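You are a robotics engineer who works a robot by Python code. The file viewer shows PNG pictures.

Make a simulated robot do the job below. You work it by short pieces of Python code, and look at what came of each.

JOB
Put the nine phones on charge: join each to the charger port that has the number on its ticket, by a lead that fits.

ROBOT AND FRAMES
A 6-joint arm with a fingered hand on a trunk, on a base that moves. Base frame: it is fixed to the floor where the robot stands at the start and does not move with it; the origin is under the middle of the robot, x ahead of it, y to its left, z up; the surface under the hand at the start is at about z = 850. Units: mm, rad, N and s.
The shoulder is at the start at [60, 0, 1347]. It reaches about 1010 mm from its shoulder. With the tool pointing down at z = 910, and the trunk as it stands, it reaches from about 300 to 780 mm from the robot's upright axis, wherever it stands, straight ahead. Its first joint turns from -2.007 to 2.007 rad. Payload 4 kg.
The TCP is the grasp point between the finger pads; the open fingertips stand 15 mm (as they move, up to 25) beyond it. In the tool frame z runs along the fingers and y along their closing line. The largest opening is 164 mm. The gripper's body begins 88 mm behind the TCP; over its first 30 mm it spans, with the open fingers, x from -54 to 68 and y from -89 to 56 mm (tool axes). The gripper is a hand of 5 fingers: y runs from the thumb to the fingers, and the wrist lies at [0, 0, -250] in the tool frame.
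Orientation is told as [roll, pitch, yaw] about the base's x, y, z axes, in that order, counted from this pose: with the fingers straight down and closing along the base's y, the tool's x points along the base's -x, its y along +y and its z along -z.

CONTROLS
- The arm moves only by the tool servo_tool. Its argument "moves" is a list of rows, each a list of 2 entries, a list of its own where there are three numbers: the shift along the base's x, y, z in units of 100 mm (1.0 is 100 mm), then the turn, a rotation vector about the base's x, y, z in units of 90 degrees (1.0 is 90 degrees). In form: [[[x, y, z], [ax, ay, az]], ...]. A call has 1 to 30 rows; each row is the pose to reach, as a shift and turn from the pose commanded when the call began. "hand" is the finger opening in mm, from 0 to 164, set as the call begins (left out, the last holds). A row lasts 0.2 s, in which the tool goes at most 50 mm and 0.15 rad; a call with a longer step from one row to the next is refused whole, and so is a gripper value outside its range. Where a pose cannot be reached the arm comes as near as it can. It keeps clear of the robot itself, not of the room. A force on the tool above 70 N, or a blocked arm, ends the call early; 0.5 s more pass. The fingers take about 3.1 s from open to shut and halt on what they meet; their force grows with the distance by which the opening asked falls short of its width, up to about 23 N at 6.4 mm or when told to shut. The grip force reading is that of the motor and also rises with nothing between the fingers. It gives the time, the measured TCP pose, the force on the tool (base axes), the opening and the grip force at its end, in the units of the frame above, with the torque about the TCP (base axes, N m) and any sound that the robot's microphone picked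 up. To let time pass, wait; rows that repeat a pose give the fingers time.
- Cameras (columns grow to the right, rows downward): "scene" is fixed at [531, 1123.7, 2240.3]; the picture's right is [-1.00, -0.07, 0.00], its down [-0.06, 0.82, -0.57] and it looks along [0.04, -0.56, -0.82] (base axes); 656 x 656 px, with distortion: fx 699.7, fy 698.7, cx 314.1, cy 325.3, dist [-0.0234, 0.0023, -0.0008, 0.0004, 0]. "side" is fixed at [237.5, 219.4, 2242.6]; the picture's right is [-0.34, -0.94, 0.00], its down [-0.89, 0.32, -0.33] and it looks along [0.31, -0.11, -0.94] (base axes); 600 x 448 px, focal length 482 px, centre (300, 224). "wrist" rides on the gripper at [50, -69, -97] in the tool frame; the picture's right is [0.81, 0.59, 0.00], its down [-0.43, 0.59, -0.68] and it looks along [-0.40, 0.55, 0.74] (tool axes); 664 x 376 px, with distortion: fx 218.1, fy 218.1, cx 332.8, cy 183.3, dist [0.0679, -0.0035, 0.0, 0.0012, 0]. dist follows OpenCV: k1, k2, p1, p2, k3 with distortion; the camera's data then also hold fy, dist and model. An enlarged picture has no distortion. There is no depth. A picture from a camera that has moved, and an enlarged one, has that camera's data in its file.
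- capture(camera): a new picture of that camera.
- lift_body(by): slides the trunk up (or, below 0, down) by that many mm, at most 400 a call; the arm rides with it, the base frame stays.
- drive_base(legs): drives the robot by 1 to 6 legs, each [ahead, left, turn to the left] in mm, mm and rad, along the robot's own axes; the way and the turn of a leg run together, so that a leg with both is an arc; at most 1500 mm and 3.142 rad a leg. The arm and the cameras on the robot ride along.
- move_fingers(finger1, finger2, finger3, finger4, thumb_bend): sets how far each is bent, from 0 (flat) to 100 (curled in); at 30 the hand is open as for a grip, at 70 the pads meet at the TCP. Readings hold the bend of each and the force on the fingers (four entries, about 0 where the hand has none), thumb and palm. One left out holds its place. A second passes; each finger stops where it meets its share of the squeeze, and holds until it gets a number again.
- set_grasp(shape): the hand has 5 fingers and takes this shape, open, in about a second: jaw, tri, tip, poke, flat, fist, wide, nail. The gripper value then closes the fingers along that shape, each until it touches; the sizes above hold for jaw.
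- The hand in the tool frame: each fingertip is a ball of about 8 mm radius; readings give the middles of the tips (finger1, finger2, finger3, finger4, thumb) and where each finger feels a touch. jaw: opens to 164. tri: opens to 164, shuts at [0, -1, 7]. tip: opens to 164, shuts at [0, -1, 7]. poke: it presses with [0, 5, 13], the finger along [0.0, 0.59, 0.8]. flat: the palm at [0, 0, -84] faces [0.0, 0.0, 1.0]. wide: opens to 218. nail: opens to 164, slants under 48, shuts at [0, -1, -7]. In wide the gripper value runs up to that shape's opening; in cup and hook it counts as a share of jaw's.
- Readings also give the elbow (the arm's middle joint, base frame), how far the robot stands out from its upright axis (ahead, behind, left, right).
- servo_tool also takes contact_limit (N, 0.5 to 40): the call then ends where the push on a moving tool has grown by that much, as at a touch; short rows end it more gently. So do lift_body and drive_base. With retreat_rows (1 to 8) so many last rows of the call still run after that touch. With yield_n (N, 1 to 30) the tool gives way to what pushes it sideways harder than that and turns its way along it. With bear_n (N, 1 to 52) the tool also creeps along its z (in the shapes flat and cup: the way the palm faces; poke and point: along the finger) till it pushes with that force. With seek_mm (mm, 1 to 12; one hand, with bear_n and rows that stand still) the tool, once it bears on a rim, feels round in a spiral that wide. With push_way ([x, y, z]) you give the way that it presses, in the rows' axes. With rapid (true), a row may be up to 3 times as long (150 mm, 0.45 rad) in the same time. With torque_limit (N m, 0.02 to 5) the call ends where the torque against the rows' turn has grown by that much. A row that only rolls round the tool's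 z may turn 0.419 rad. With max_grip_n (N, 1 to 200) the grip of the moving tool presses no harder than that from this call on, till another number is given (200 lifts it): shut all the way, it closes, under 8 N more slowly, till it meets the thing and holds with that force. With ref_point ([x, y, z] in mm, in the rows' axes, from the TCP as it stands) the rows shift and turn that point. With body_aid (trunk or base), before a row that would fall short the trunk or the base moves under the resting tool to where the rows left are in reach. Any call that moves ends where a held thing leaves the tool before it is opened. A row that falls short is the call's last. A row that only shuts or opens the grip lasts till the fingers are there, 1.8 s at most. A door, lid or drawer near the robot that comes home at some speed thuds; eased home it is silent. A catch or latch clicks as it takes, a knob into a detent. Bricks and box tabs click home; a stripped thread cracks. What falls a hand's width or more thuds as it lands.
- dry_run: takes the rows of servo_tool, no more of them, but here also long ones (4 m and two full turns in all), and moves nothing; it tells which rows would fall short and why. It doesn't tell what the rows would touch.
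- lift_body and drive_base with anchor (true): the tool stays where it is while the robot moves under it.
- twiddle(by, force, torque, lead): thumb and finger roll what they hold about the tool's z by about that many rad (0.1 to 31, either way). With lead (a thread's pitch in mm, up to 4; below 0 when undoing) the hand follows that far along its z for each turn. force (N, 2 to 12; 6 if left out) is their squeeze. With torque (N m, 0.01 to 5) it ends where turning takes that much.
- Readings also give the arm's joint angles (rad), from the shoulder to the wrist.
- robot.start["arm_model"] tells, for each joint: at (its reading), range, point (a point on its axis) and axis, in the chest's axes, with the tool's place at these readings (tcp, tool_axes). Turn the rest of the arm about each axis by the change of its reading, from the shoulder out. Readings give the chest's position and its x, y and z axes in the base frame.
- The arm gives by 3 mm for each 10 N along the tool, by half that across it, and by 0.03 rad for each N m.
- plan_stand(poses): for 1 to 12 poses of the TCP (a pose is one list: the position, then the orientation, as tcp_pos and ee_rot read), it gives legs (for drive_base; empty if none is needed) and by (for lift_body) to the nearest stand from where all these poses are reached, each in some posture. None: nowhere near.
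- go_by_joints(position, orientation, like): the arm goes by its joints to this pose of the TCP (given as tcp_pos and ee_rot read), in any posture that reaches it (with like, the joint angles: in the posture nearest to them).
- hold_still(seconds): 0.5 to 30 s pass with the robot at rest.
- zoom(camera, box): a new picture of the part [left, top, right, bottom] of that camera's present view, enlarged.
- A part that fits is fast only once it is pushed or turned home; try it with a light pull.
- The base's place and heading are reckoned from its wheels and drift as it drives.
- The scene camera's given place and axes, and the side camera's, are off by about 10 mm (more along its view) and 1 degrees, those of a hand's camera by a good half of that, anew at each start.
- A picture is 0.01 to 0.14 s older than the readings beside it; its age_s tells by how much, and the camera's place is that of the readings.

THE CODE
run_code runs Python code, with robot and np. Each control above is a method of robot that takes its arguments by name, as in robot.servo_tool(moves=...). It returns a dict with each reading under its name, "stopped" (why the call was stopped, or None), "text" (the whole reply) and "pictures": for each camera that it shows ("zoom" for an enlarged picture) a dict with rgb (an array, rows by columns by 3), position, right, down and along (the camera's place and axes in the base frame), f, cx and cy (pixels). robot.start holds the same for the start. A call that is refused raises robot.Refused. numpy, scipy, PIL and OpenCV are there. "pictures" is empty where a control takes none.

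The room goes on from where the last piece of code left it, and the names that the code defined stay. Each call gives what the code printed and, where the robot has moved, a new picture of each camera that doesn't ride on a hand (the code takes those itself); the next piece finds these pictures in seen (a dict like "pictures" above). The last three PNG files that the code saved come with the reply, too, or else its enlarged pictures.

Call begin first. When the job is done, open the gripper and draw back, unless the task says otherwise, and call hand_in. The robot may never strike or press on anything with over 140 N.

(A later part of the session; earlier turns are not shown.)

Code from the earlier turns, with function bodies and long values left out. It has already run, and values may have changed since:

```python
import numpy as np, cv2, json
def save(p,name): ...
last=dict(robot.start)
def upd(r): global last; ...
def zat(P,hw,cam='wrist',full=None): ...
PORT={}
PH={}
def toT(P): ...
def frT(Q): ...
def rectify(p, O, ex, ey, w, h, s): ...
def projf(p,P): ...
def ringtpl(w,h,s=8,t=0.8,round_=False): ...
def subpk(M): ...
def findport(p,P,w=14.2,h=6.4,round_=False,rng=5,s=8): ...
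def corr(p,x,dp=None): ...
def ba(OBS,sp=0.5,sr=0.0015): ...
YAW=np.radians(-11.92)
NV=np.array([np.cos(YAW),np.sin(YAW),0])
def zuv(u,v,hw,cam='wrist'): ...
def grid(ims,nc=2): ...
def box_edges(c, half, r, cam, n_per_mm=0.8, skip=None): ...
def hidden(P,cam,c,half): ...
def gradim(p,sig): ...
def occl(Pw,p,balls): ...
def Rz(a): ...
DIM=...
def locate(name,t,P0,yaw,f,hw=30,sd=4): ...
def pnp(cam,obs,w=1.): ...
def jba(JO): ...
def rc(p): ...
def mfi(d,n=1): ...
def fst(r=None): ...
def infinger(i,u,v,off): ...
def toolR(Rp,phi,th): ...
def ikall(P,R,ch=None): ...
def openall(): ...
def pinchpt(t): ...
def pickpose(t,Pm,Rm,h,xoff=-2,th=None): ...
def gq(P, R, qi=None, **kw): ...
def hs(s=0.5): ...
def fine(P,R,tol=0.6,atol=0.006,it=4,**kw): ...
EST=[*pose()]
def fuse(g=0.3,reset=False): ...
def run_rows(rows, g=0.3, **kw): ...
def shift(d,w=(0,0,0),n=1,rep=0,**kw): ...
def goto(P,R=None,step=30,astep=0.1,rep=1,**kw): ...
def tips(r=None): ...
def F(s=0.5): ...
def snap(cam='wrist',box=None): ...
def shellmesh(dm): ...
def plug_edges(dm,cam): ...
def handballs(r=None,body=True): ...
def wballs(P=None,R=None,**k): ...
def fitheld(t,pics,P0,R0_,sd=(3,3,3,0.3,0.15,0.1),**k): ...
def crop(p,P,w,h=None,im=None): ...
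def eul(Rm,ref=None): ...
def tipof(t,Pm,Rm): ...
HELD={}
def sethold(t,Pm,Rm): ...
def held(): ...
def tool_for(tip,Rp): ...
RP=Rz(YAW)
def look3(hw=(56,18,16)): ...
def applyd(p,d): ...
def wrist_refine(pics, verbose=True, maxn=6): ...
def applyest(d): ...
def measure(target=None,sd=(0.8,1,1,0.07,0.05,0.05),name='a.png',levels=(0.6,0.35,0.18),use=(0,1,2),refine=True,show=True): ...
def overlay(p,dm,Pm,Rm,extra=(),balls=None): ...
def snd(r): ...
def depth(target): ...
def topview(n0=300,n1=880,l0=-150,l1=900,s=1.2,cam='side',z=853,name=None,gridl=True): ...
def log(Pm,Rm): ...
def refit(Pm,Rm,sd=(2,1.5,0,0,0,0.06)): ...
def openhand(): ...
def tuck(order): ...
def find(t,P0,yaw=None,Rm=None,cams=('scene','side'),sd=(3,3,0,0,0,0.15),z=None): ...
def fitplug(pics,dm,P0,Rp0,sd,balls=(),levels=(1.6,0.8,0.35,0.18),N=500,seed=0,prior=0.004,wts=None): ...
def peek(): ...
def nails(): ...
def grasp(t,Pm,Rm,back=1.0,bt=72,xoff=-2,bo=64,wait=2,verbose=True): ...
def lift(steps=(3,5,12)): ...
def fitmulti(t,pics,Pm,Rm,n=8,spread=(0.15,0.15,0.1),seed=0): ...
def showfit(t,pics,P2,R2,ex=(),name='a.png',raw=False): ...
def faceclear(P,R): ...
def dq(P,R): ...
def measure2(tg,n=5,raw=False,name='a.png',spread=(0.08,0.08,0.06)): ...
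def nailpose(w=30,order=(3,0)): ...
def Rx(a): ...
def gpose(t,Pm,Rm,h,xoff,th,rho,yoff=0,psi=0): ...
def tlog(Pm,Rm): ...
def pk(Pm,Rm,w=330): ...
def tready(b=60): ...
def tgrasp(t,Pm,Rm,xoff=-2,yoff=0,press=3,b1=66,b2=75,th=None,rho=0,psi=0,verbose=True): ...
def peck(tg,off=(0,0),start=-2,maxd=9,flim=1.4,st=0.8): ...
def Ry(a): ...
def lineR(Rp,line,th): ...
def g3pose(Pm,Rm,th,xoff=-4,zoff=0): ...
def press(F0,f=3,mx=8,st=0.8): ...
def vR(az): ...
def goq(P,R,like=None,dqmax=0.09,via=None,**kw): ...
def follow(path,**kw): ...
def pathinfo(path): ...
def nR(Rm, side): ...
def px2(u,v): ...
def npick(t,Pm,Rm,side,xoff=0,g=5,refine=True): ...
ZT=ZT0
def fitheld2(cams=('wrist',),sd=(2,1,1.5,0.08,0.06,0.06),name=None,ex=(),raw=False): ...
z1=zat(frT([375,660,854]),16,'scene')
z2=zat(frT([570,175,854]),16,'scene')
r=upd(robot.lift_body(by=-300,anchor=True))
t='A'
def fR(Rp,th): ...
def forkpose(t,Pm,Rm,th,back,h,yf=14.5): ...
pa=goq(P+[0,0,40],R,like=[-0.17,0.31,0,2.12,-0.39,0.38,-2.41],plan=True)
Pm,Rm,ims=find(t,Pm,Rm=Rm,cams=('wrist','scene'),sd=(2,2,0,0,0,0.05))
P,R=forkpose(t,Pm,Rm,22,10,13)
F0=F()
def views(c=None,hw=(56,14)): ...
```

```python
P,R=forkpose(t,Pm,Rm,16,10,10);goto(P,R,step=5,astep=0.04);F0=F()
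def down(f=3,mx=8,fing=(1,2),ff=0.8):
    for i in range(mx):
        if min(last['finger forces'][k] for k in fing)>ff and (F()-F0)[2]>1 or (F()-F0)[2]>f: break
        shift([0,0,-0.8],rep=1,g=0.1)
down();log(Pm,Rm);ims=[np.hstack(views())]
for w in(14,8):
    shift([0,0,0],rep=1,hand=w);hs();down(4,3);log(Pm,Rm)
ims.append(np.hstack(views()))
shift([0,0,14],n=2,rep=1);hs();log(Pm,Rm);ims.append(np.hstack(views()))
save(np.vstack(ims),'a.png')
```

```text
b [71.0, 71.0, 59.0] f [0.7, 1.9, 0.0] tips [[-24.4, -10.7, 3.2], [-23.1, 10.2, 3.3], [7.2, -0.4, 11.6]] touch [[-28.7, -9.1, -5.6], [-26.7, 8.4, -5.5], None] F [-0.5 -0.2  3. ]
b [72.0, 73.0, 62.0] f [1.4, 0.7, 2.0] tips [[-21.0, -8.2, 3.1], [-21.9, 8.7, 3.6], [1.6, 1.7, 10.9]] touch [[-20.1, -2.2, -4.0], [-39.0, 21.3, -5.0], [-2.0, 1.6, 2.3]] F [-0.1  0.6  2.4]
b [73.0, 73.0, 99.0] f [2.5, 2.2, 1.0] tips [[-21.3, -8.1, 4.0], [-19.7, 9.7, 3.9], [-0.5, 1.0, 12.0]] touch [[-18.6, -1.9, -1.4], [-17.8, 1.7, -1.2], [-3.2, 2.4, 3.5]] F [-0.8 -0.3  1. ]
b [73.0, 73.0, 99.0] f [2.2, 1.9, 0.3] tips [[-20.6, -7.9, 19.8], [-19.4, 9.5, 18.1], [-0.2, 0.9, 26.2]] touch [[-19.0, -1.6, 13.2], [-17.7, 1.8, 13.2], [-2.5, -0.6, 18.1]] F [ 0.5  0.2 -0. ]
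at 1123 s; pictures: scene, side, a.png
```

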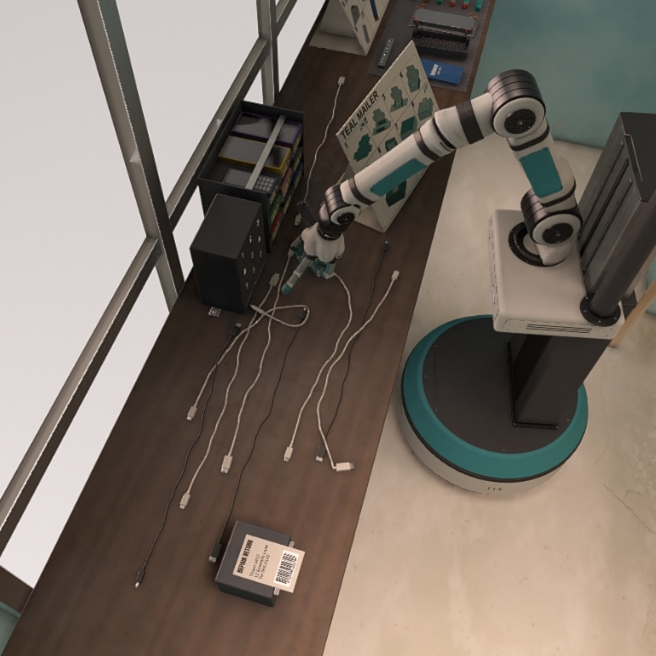

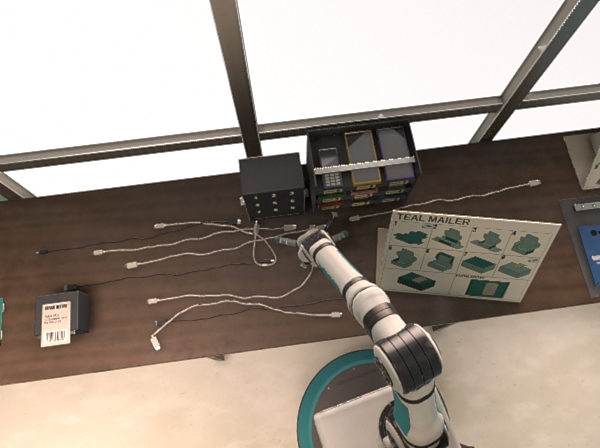

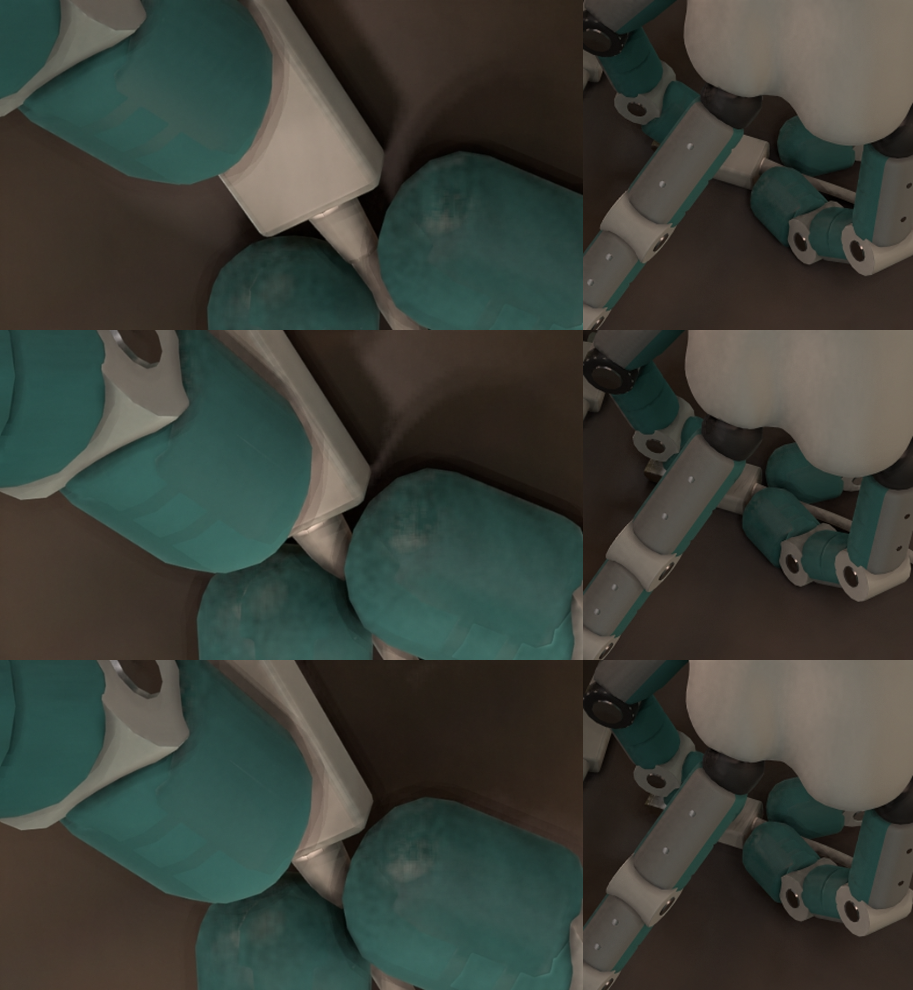

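```python
shift([0,0,22],n=3,rep=1);hs();fst();ims=[np.hstack(views())]
shift([0,0,0],rep=2,hand=4);hs(1);fst();print(last['touch']);ims.append(np.hstack(views()))
shift([0,0,0],rep=2,hand=0);hs(1);fst();print(last['touch']);ims.append(np.hstack(views()))
save(np.vstack(ims),'a.png')
```

```text
[18.0, 73.0, 73.0, 15.0, 99.0] [[97.9, -30.8, 2.2], [8.7, 10.4, -9.5], [-8.8, 9.8, -7.6], [-101.3, -32.9, -0.3], [-0.2, -10.9, -10.1]] [0.0, 2.2, 1.8, 0.0, 0.4, 0.0] 4.6 13.6
[18.0, 73.0, 73.0, 15.0, 99.0] [[97.9, -30.8, 2.2], [8.7, 10.4, -9.5], [-8.8, 9.8, -7.6], [-101.3, -32.9, -0.3], [-0.2, -10.9, -10.1]] [0.0, 2.1, 1.9, 0.0, 0.3, 0.0] 4.9 13.6
[None, [2.6, 10.4, -3.6], [-0.9, 9.3, -3.9], None, [0.9, -6.1, -2.8]]
[18.0, 73.0, 73.0, 15.0, 99.0] [[97.9, -30.8, 2.2], [8.7, 10.4, -9.5], [-8.8, 9.8, -7.6], [-101.3, -32.9, -0.3], [-0.2, -10.9, -10.1]] [0.0, 2.0, 1.8, 0.1, 0.3, 0.0] 4.3 13.6
[None, [2.0, 10.4, -2.9], [-2.0, 9.2, -2.4], None, [0.4, -5.2, -3.6]]
at 1128 s; pictures: scene, side, a.png
```

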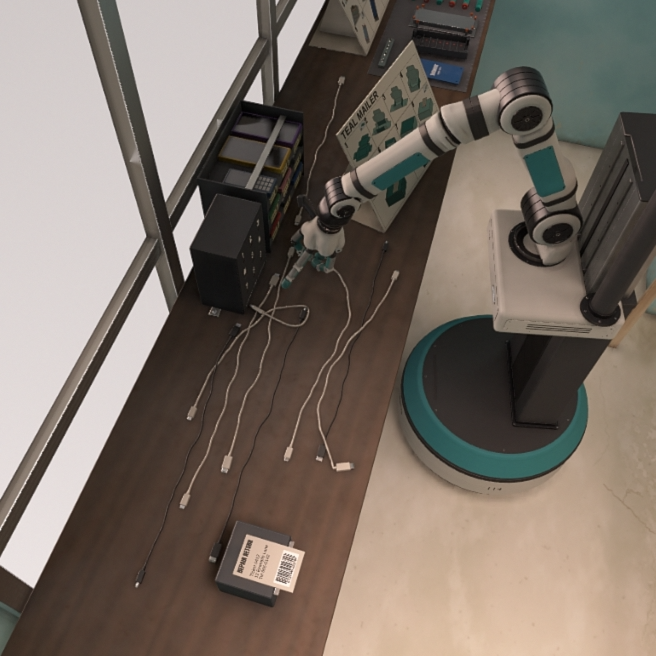

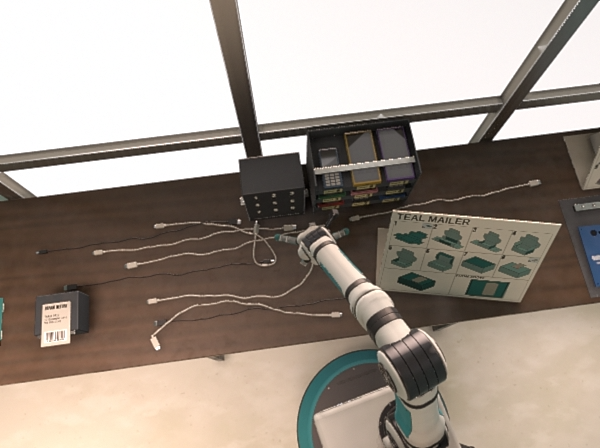

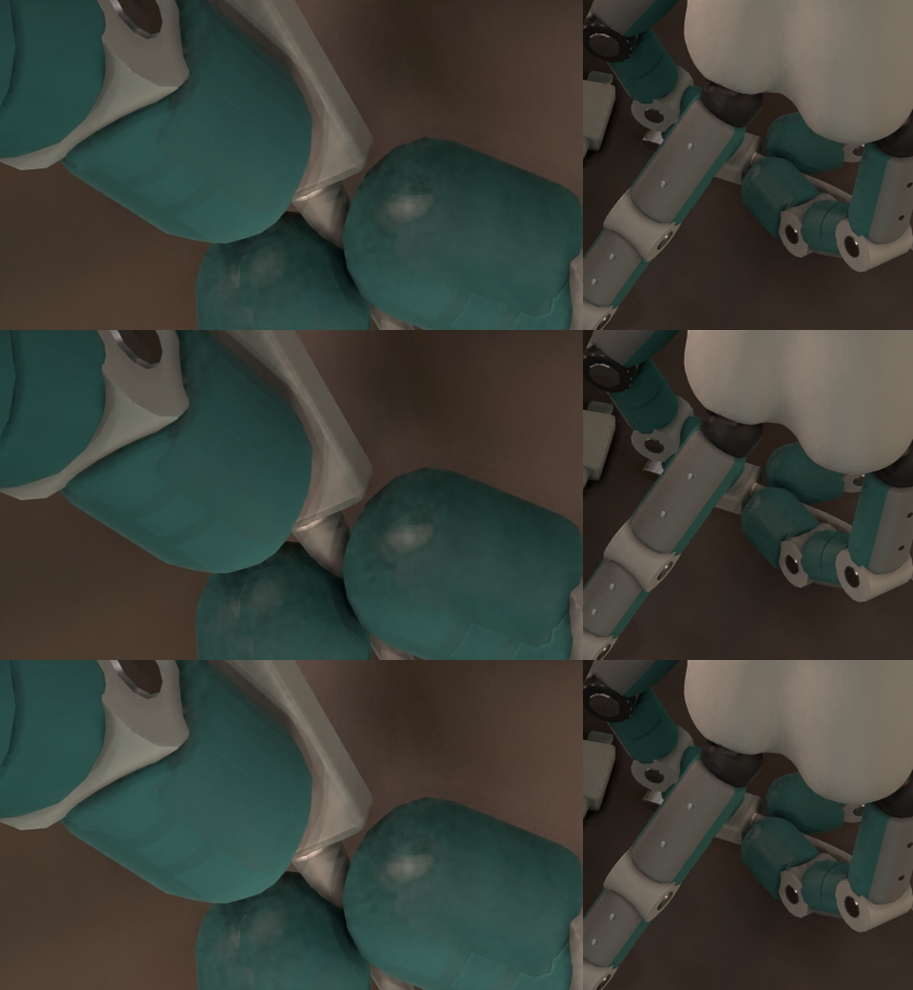

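```python
def tt(): print([np.round(x,1).tolist() for x in last['fingertips']],last['bend'],last['finger forces'],'\n   touch',last.get('touch'))
mfi({4:64});tt();ims=[np.hstack(views())]
mfi({4:68});tt();ims.append(np.hstack(views()))
save(np.vstack(ims),'a.png')
```

```text
[[97.6, -31.5, 0.7], [10.2, 11.1, -8.7], [-9.4, 9.9, -7.7], [-101.3, -32.9, -0.3], [0.3, -30.0, 2.4]] [19.0, 73.0, 73.0, 15.0, 58.0] [0.0, 0.0, 0.1, 0.1, 0.1, 0.0] 
   touch None
[[97.6, -31.5, 0.7], [10.2, 11.1, -8.7], [-9.4, 9.9, -7.7], [-101.3, -32.9, -0.3], [-0.7, -26.6, 4.9]] [19.0, 73.0, 73.0, 15.0, 36.0] [0.0, 0.5, 0.4, 0.0, 0.5, 0.0] 
   touch [None, [3.6, 8.9, -0.5], [-1.5, 8.1, -1.3], None, [4.3, -23.2, 13.3]]
at 1132 s; pictures: scene, side, a.png
```

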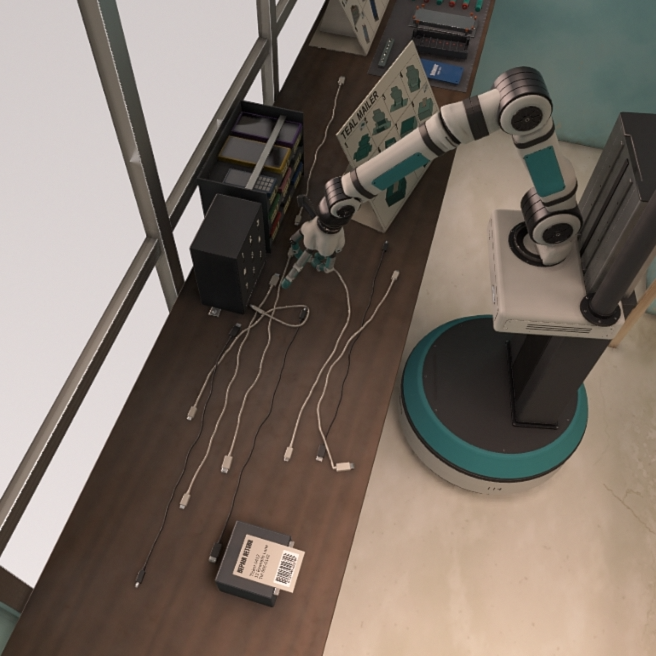

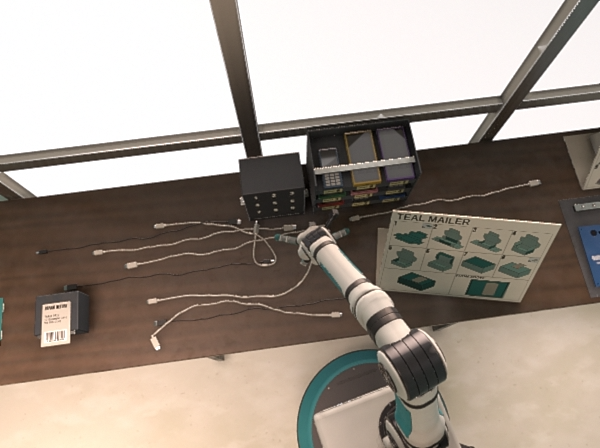

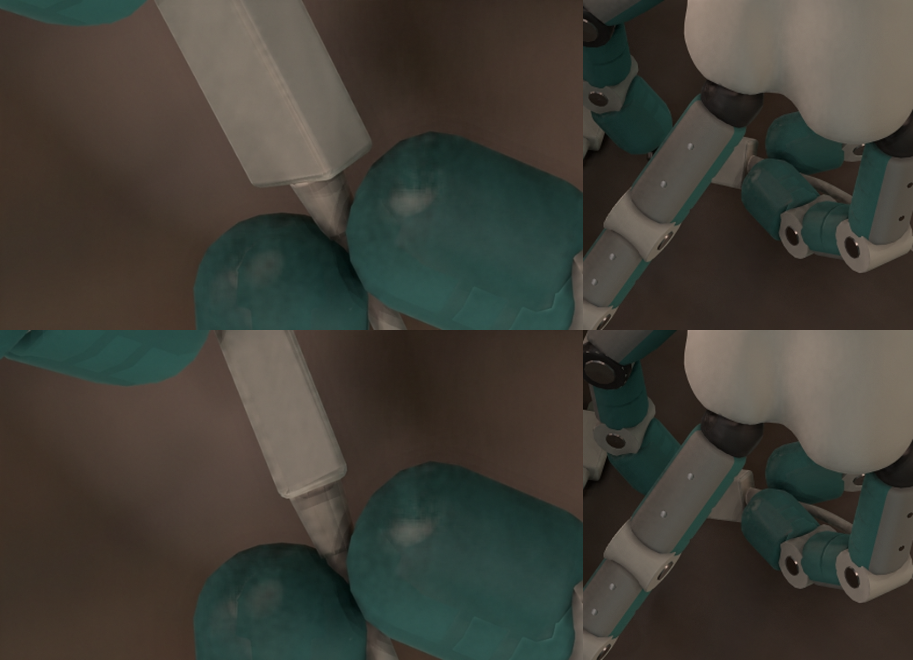

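```python
shift([0,0,0],rep=2,hand=0,max_grip_n=9);hs(1);tt();print(last['shape'],last['finger_force']);ims=[np.hstack(views(hw=(70,16)))]
shift([0,0,0],rep=2,hand=0,max_grip_n=16);hs(1);tt();print(last['finger_force']);ims.append(np.hstack(views(hw=(70,16))))
save(np.vstack(ims),'a.png')
```

```text
[[90.5, -30.1, 3.8], [9.3, 16.2, -5.9], [-9.8, 14.1, -5.4], [-95.8, -31.4, 3.5], [0.0, -17.3, 0.7]] [25.0, 71.0, 71.0, 20.0, 64.0] [0.1, 9.5, 9.7, 0.1, 16.7, 0.0] 
   touch [None, [5.1, 11.8, -1.7], [-4.3, 12.1, 0.6], None, [4.1, -13.0, 9.1]]
nail 9.4
[[88.4, -28.4, 5.0], [9.3, 16.2, -5.9], [-9.7, 14.3, -7.2], [-95.8, -31.4, 3.5], [0.0, -17.3, 0.7]] [27.0, 71.0, 71.0, 20.0, 64.0] [0.0, 12.5, 13.7, 0.0, 22.5, 0.0] 
   touch [None, [5.0, 13.1, -0.8], [-3.2, 11.7, 1.6], None, [4.2, -13.5, 10.9]]
15.7
at 1136 s; pictures: scene, side, a.png
```

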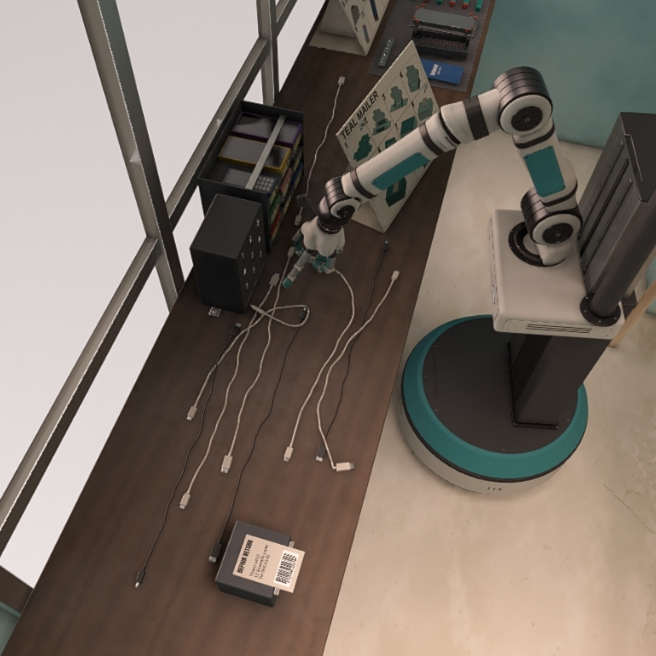

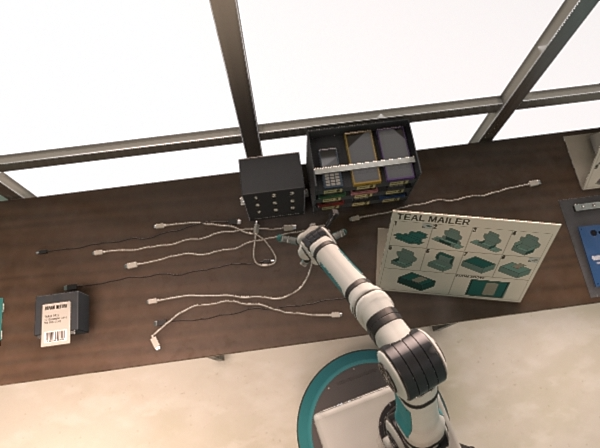

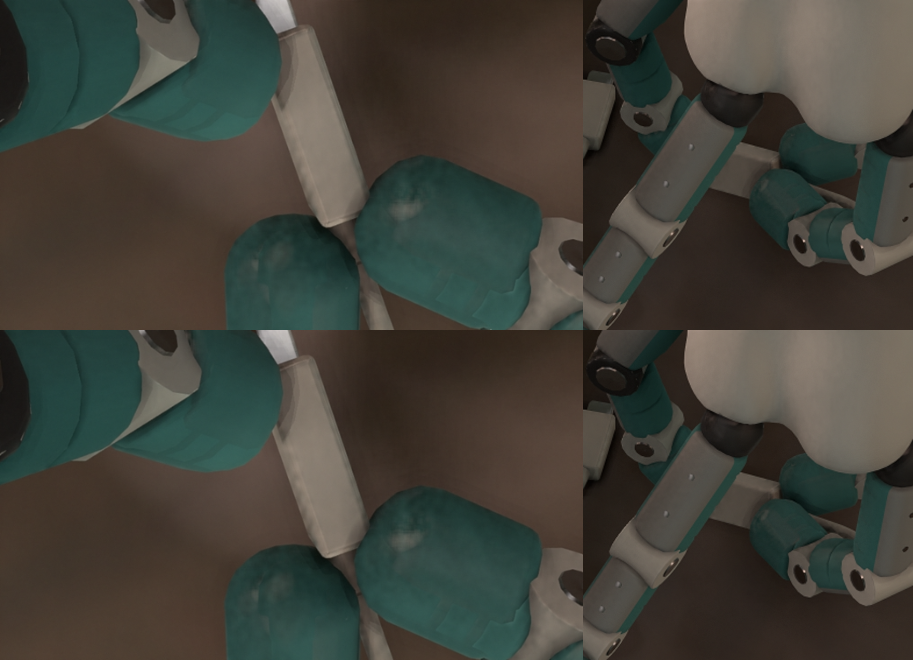

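```python
shift([0,0,0],rep=0,max_grip_n=5);shift([0,0,-24],n=3,rep=1);shift([0,0,0],rep=2,hand=44);hs();shift([0,0,28],n=2,rep=1);hs()
Pm,Rm,ims=find(t,Pm,Rm=Rm,cams=('wrist','scene'),sd=(5,5,0,0,0,0.2))
save(np.hstack(views(Pm,hw=(70,16))),'a.png');save(grid(ims,2),'b.png')
```

```text
find A [576.31 171.95 854.  ] [  0.    0.  -31.4] 0.08
at 1141 s; pictures: scene, side, a.png, b.png
```

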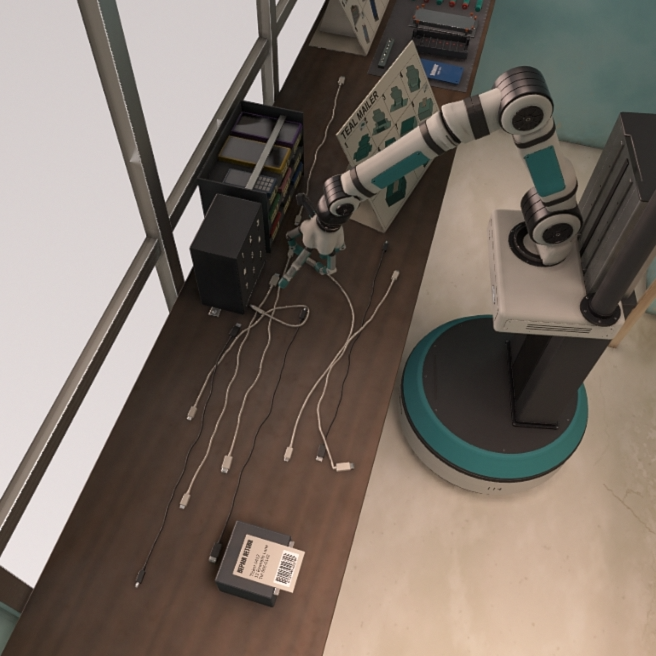

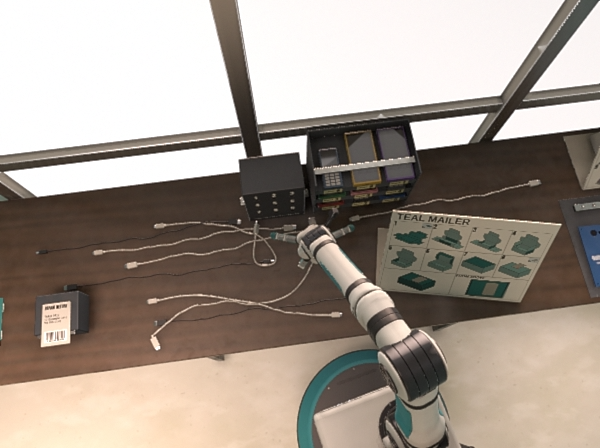

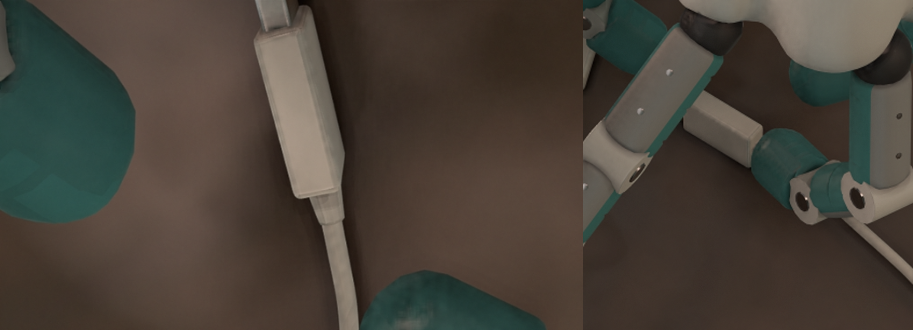

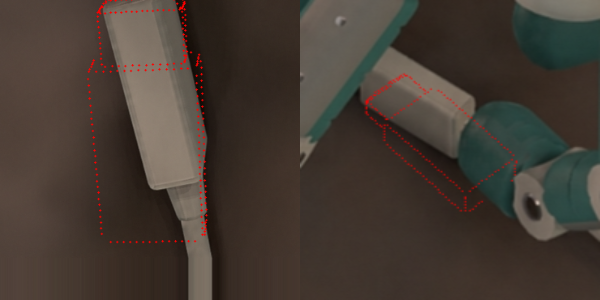

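```python
shift([0,0,60],n=3,rep=1)
t='C';Pm,Rm,ims=find(t,frT([376,141,854]),yaw=YAW-np.radians(95),cams=('scene',))
P,R=forkpose(t,Pm,Rm,16,10,70);print([np.round(q,2).tolist() for q in ikall(P,R)])
pa=goq(P,R,like=[-0.2,0.1,0,2.3,0.2,0.6,-1],plan=True);pathinfo(pa);follow(pa);print(last['joint angles'])
def down(F0,f=3,mx=8,fing=(1,2),ff=0.8):
    for i in range(mx):
        Fm=F()-F0
        if min(last['finger forces'][k] for k in fing)>ff and Fm[2]>1 or Fm[2]>f: break
        shift([0,0,-0.8],rep=1,g=0.1)
def forkpick(t,Pm,Rm,th=16,back=10,cams=('wrist','scene'),verbose=True):
    shift([0,0,0],rep=0,hand=20,max_grip_n=5)
    P,R=forkpose(t,Pm,Rm,th,back,24);goto(P,R,step=20);hs()
    Pm,Rm,ims=find(t,Pm,Rm=Rm,cams=cams,sd=(2,2,0,0,0,0.05))
    P,R=forkpose(t,Pm,Rm,th,back,10.5);goto(P,R,step=8,g=0.2);F0=F()
    down(F0,mx=10)
    if verbose: log(Pm,Rm)
    for w in(14,8):
        shift([0,0,0],rep=1,hand=w);hs();down(F0,4,3)
    log(Pm,Rm);sethold(t,Pm,Rm);return Pm,Rm
Pm,Rm=forkpick(t,Pm,Rm);ims=[np.hstack(views(hw=(70,16)))]
shift([0,0,36],n=4,rep=1);hs();tt();ims.append(np.hstack(views(hw=(70,16))))
shift([0,0,0],rep=2,hand=0,max_grip_n=9);hs(1);tt();print(last['finger_force']);ims.append(np.hstack(views(hw=(70,16))))
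save(np.vstack(ims),'a.png')
```

```text
find C [375.07 141.42 853.5 ] [  0.    0.  -95.4] 0.52
[[-0.35, 0.04, 0.0, 2.26, -0.26, 1.03, -0.76]]
21 n 376.0 570.0 l 147.0 179.0 z 917.0 951.0
[-0.353, 0.037, 0.0, 2.264, -0.262, 1.021, -0.764]
find C [375.59 141.36 853.5 ] [  0.    0.  -96.4] 0.5
b [72.0, 72.0, 59.0] f [3.5, 3.0, 0.1] tips [[-21.8, -10.0, 3.6], [-21.9, 10.6, 3.5], [9.2, 0.5, 11.5]] touch [[-24.6, -7.8, -4.5], [-25.4, 7.8, -3.7], None] F [-0.4  0.3  6.2]
b [73.0, 73.0, 61.0] f [3.3, 2.4, 0.5] tips [[-20.1, -9.8, 6.0], [-19.9, 8.1, 6.6], [3.5, -0.5, 13.0]] touch [[-38.0, -22.6, -3.1], [-17.6, 1.2, 2.5], [0.4, -3.0, 4.0]] F [-1.4  0.1  3.6]
[[92.3, -30.4, 3.1], [9.0, 10.5, -9.3], [-7.6, 9.6, -8.1], [-93.0, -30.2, 3.2], [0.5, -12.1, -10.0]] [24.0, 73.0, 73.0, 24.0, 61.0] [0.0, 1.8, 1.6, 0.0, 0.1, 0.0] 
   touch [None, [2.4, 9.2, -2.9], [-2.3, 8.2, -4.0], None, None]
[[88.4, -29.6, 5.3], [9.0, 6.0, -8.4], [-8.3, 6.0, -7.1], [-89.4, -29.2, 5.0], [0.2, -6.2, -11.9]] [27.0, 75.0, 75.0, 27.0, 97.0] [0.0, 5.8, 5.6, 0.1, 2.2, 0.1] 
   touch [None, [2.4, 3.8, -3.2], [-1.7, 3.8, -2.8], None, [-0.1, -1.2, -5.6]]
9.7
at 1166 s; pictures: scene, side, a.png
```

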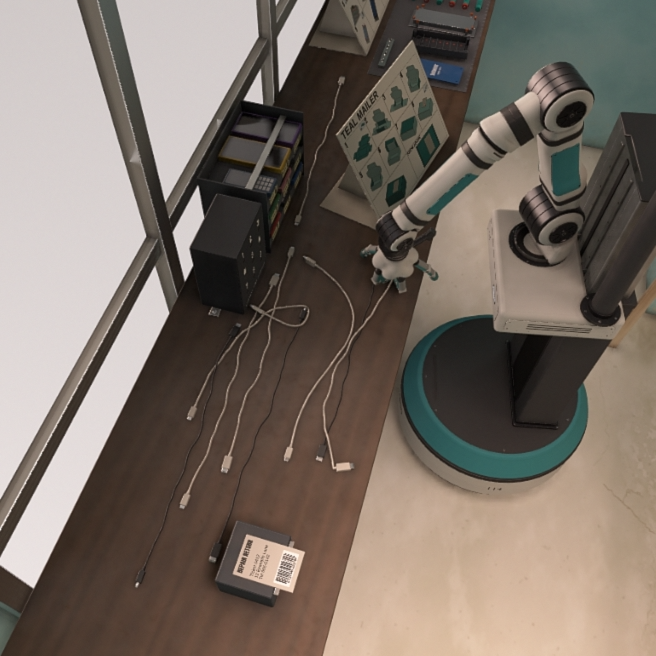

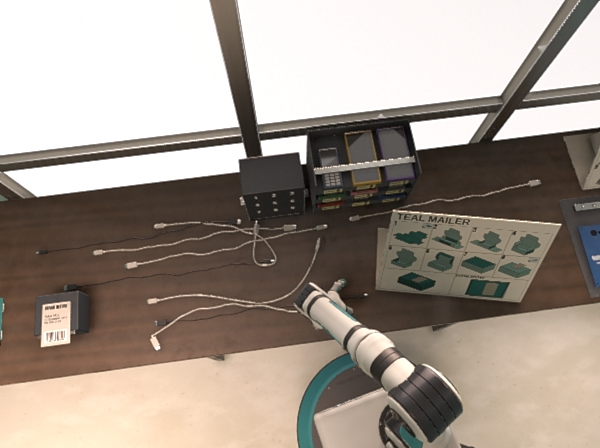

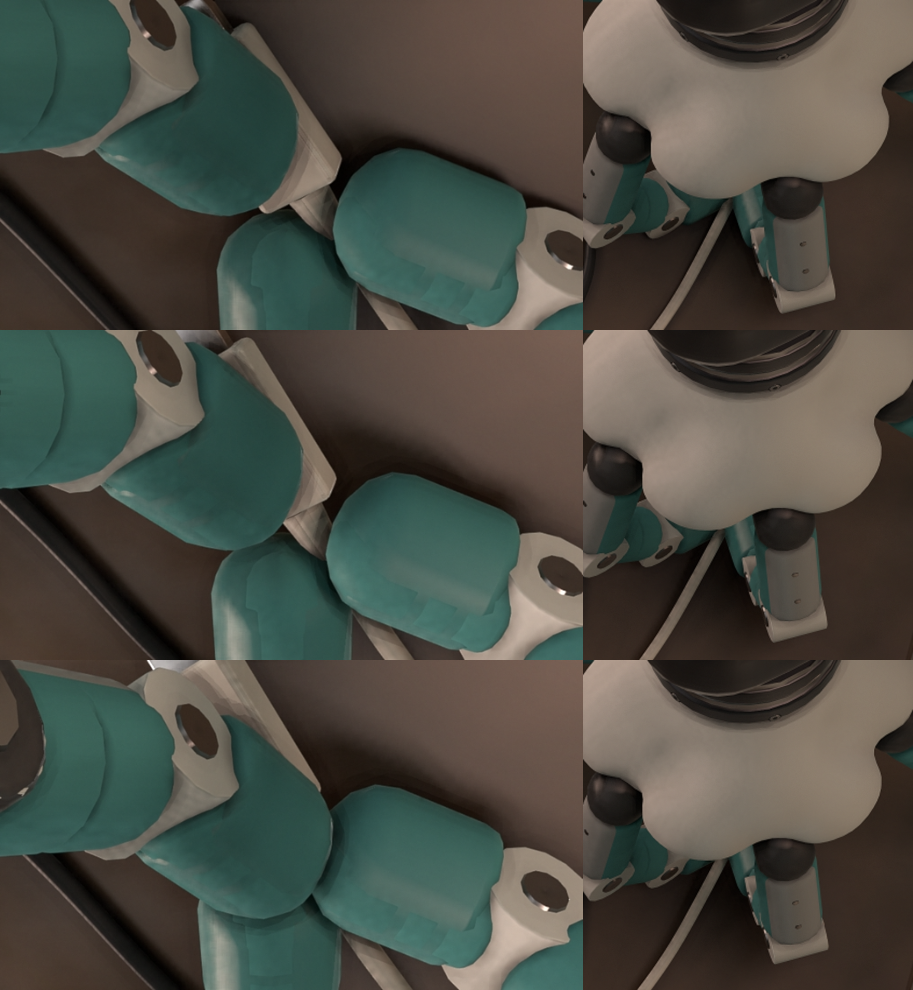

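```python
shift([0,0,0],rep=0,max_grip_n=5);shift([0,0,-32],n=4,rep=1);shift([0,0,0],rep=2,hand=30);hs();shift([0,0,70],n=3,rep=1);HELD.clear()
upd(robot.set_grasp(shape='tri'))
for w in(30,22,18,14,10,6,0):
    shift([0,0,0],rep=1,hand=w);hs(0.7);print(w,last['grip_width'],last['bend'],last['fingertips'],last['finger forces'],last['finger_force'])
shift([0,0,0],rep=1,hand=20)
Pm,Rm,ims=find(t,Pm,Rm=Rm,cams=('wrist','scene'),sd=(5,5,0,0,0,0.2));save(grid(ims,2),'b.png')
```

```text
30 29.0 [0.0, 62.0, 63.0, 0.0, 63.0] [[110.6, -36.5, -9.0], [13.3, 18.9, 6.5], [-14.0, 18.8, 6.6], [-113.1, -37.0, -11.3], [0.1, -23.7, 6.9]] [0.1, 0.0, 0.0, 0.1, 0.1, 0.0] 0.0
22 22.2 [0.0, 65.0, 65.0, 0.0, 65.0] [[112.9, -35.9, -9.2], [10.9, 15.1, 7.3], [-10.5, 15.4, 6.0], [-112.7, -35.8, -11.5], [0.4, -19.1, 6.5]] [0.0, 0.0, 0.0, 0.0, 0.0, 0.1] 0.0
18 17.5 [0.0, 66.0, 65.0, 0.0, 66.0] [[111.4, -35.9, -9.8], [9.7, 14.0, 5.9], [-10.2, 14.0, 6.6], [-112.5, -36.4, -8.8], [0.0, -17.6, 7.2]] [0.0, 0.0, 0.0, 0.0, 0.1, 0.0] 0.0
14 13.7 [0.0, 66.0, 67.0, 0.0, 67.0] [[113.2, -35.8, -11.2], [9.8, 12.2, 6.2], [-9.2, 11.1, 5.5], [-112.9, -37.1, -11.3], [0.1, -15.1, 6.8]] [0.0, 0.1, 0.0, 0.0, 0.1, 0.1] 0.1
10 11.2 [0.0, 68.0, 68.0, 0.0, 67.0] [[113.2, -36.2, -11.2], [8.0, 10.6, 6.2], [-8.1, 9.5, 5.8], [-112.8, -36.1, -11.2], [-0.4, -13.4, 5.6]] [0.1, 0.0, 0.0, 0.1, 0.0, 0.0] 0.1
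6 5.5 [0.0, 68.0, 68.0, 0.0, 68.0] [[112.5, -35.2, -10.0], [7.2, 8.9, 6.9], [-6.3, 9.0, 7.2], [-112.8, -36.1, -11.2], [0.1, -10.6, 7.3]] [0.0, 0.1, 0.0, 0.0, 0.0, 0.0] 0.1
0 0.0 [21.0, 67.0, 69.0, 22.0, 70.0] [[96.2, -31.0, 1.6], [6.3, 4.1, 10.2], [-7.5, 5.1, 7.7], [-94.2, -31.6, 2.8], [0.2, -4.9, 5.5]] [0.0, 0.1, 0.1, 0.0, 0.0, 0.0] 5.2
find C [377.85 133.49 853.5 ] [  0.    0.  -97.2] 0.38
at 1189 s; pictures: scene, side, b.png
```

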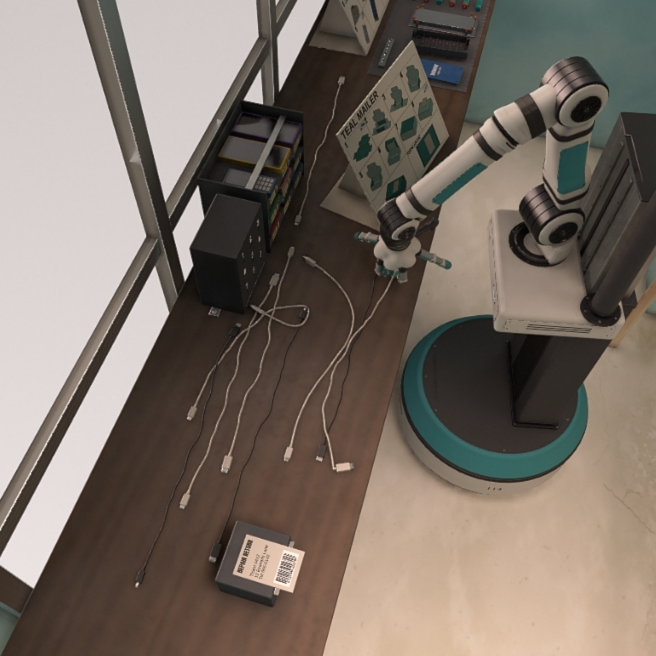

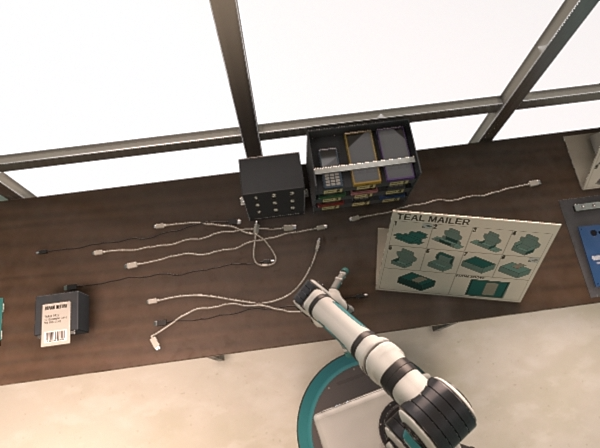

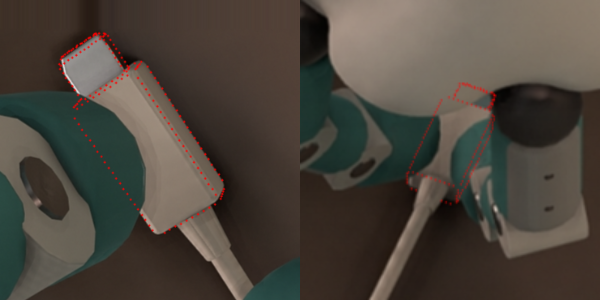

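```python
ZF=6.5
def forkpose(t,Pm,Rm,th,back,h,yf=14.5):
    R=fR(Rm,th);C=Pm-Rm[:,0]*(DIM[t]['L']/2+back);C[2]=ZT+h
    return C-R@[0,yf,ZF],R
P,R=forkpose(t,Pm,Rm,40,10,50);print(dq(P,R));gq(P,R,step=15,astep=0.06)
def forkpick(t,Pm,Rm,th=40,back=10,cams=('wrist','scene'),verbose=True):
    shift([0,0,0],rep=0,hand=19,max_grip_n=5)
    P,R=forkpose(t,Pm,Rm,th,back,24);goto(P,R,step=20);hs()
    Pm,Rm,ims=find(t,Pm,Rm=Rm,cams=cams,sd=(2,2,0,0,0,0.05))
    P,R=forkpose(t,Pm,Rm,th,back,11);goto(P,R,step=8,g=0.2);F0=F()
    down(F0,mx=10)
    if verbose: log(Pm,Rm)
    for w in(15,11,6):
        shift([0,0,-0.8],rep=1,hand=w,g=0.1);hs();down(F0,3,3)
        if verbose or w==6: log(Pm,Rm)
    sethold(t,Pm,Rm);return Pm,Rm
Pm,Rm=forkpick(t,Pm,Rm);ims=[np.hstack(views(hw=(70,16)))]
shift([0,0,16],n=2,rep=1);hs();tt();ims.append(np.hstack(views(hw=(70,16))))
save(np.vstack(ims),'a.png')
```

```text
(array([-0.5 ,  0.31,  0.  ,  2.07, -0.46,  1.34, -0.49]), 0.0)
find C [376.47 133.63 853.5 ] [  0.    0.  -97.2] 0.56
b [66.0, 66.0, 66.0] f [2.3, 1.7, 0.0] tips [[-21.9, -9.8, 3.6], [-22.1, 10.2, 3.8], [2.2, 0.9, 23.2]] touch [[-23.8, -9.6, -4.5], [-24.8, 8.9, -4.8], None] F [-0.7 -0.2  4.4]
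b [67.0, 67.0, 66.0] f [2.2, 1.9, 0.0] tips [[-20.9, -8.8, 3.8], [-21.2, 9.3, 5.2], [0.9, -0.2, 22.3]] touch [[-21.8, -6.7, -2.9], [-22.5, 8.0, -2.8], None] F [ 0.6 -0.5  3.5]
b [70.0, 69.0, 67.0] f [1.7, 1.8, 0.1] tips [[-18.1, -8.0, 5.0], [-17.9, 9.5, 4.8], [-4.1, 0.4, 18.0]] touch [[-16.5, -2.1, 1.0], [-17.5, 4.4, 1.1], None] F [1.2 0.5 0.8]
b [70.0, 70.0, 67.0] f [2.2, 2.1, 0.0] tips [[-17.0, -7.8, 5.3], [-17.5, 9.6, 5.5], [-4.2, 0.3, 17.3]] touch [[-17.9, -3.3, -0.5], [-18.1, 5.5, -1.3], None] F [-0.7 -0.2  1.6]
[[93.0, -29.3, 2.9], [7.3, 8.4, 5.0], [-7.6, 7.4, 4.5], [-93.0, -30.5, 3.6], [0.1, -11.1, 4.0]] [24.0, 70.0, 69.0, 24.0, 67.0] [0.0, 1.0, 0.9, 0.0, 0.0, 0.0] 
   touch [None, [2.4, 8.6, 8.1], [-3.3, 8.2, 7.1], None, None]
at 1219 s; pictures: scene, side, a.png
```

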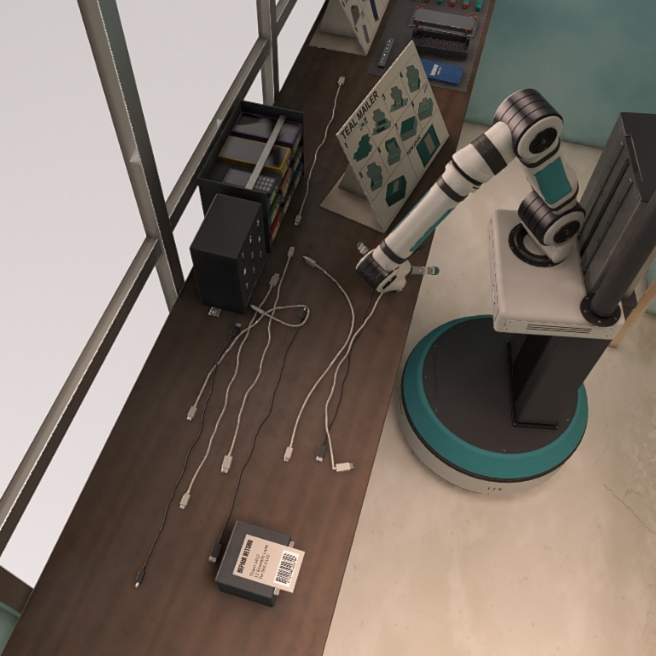

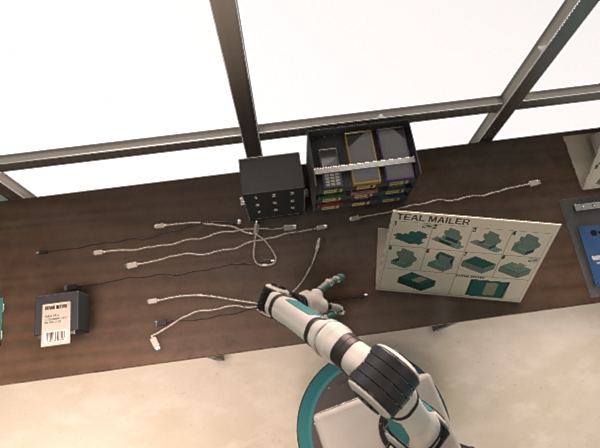

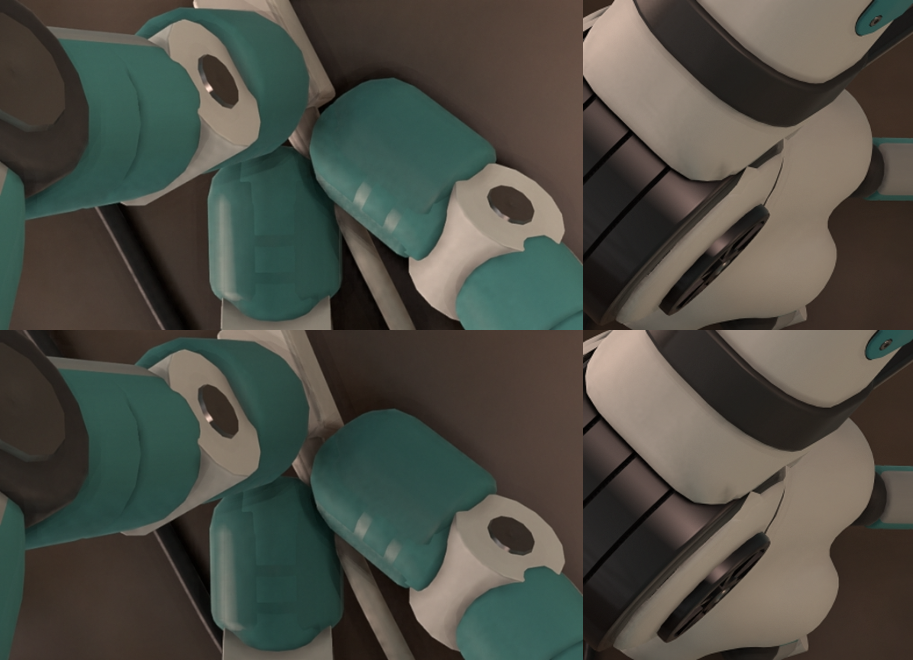

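```python
shift([0,0,0],rep=2,hand=0,max_grip_n=12);hs(1);tt();print(last['finger_force'])
def fitheld2(cams=('wrist',),sd=(2,1.5,2,0.25,0.15,0.1),name=None,ex=(),raw=False,hw=70):
    Pm,Rm=held();c=Pm+Rm[:,0]*8;t=HELD['t']
    pics=[zat(c,{'wrist':hw,'scene':30,'side':30}[k],k) for k in cams]
    P2,R2,sc,mu=fitplug(pics,DIM[t],Pm,Rm,sd,balls=wballs()[:-2],levels=(1.3,0.7,0.35,0.18),N=400,prior=0.002);sethold(t,P2,R2)
    h=HELD['R'];print('held',HELD['P'].round(1),'theta',np.degrees(np.arctan2(h[2,0],-h[1,0])).round(1),'yaw',np.degrees(np.arcsin(h[0,0])).round(1),'rpy',eul(R2).round(1),round(sc,2))
    return showfit(t,pics,P2,R2,ex,name,raw)
ims=fitheld2(('wrist','side'),raw=True)
shift([0,0,40],n=4,rep=1);hs(2);tt()
ims+=fitheld2(('wrist','side'),raw=True)
save(grid(ims,4),'a.png')
```

```text
[[88.9, -29.1, 5.0], [6.3, 5.2, 3.8], [-8.5, 5.2, 4.3], [-89.5, -28.7, 5.5], [0.2, -5.8, 1.7]] [27.0, 71.0, 71.0, 27.0, 68.0] [0.1, 3.6, 3.7, 0.0, 0.0, 0.0] 
   touch [None, [2.9, 3.2, 4.4], [-3.3, 3.0, 6.7], None, None]
12.4
held [-0.4 -1.5 20.5] theta 54.2 yaw -0.7 rpy [  4.2  14.4 -96.1] 0.36
[[88.9, -29.1, 5.0], [6.3, 5.2, 3.8], [-8.5, 5.2, 4.3], [-89.5, -28.7, 5.5], [0.2, -5.8, 1.7]] [27.0, 71.0, 71.0, 27.0, 68.0] [0.0, 3.6, 3.7, 0.0, 0.0, 0.0] 
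   touch [None, [2.7, 2.6, 4.6], [-2.9, 2.8, 5.5], None, None]
held [-0.6 -4.8 25.2] theta 59.2 yaw -1.2 rpy [ -1.6  19.5 -95.6] 0.38
at 1235 s; pictures: scene, side, a.png
```

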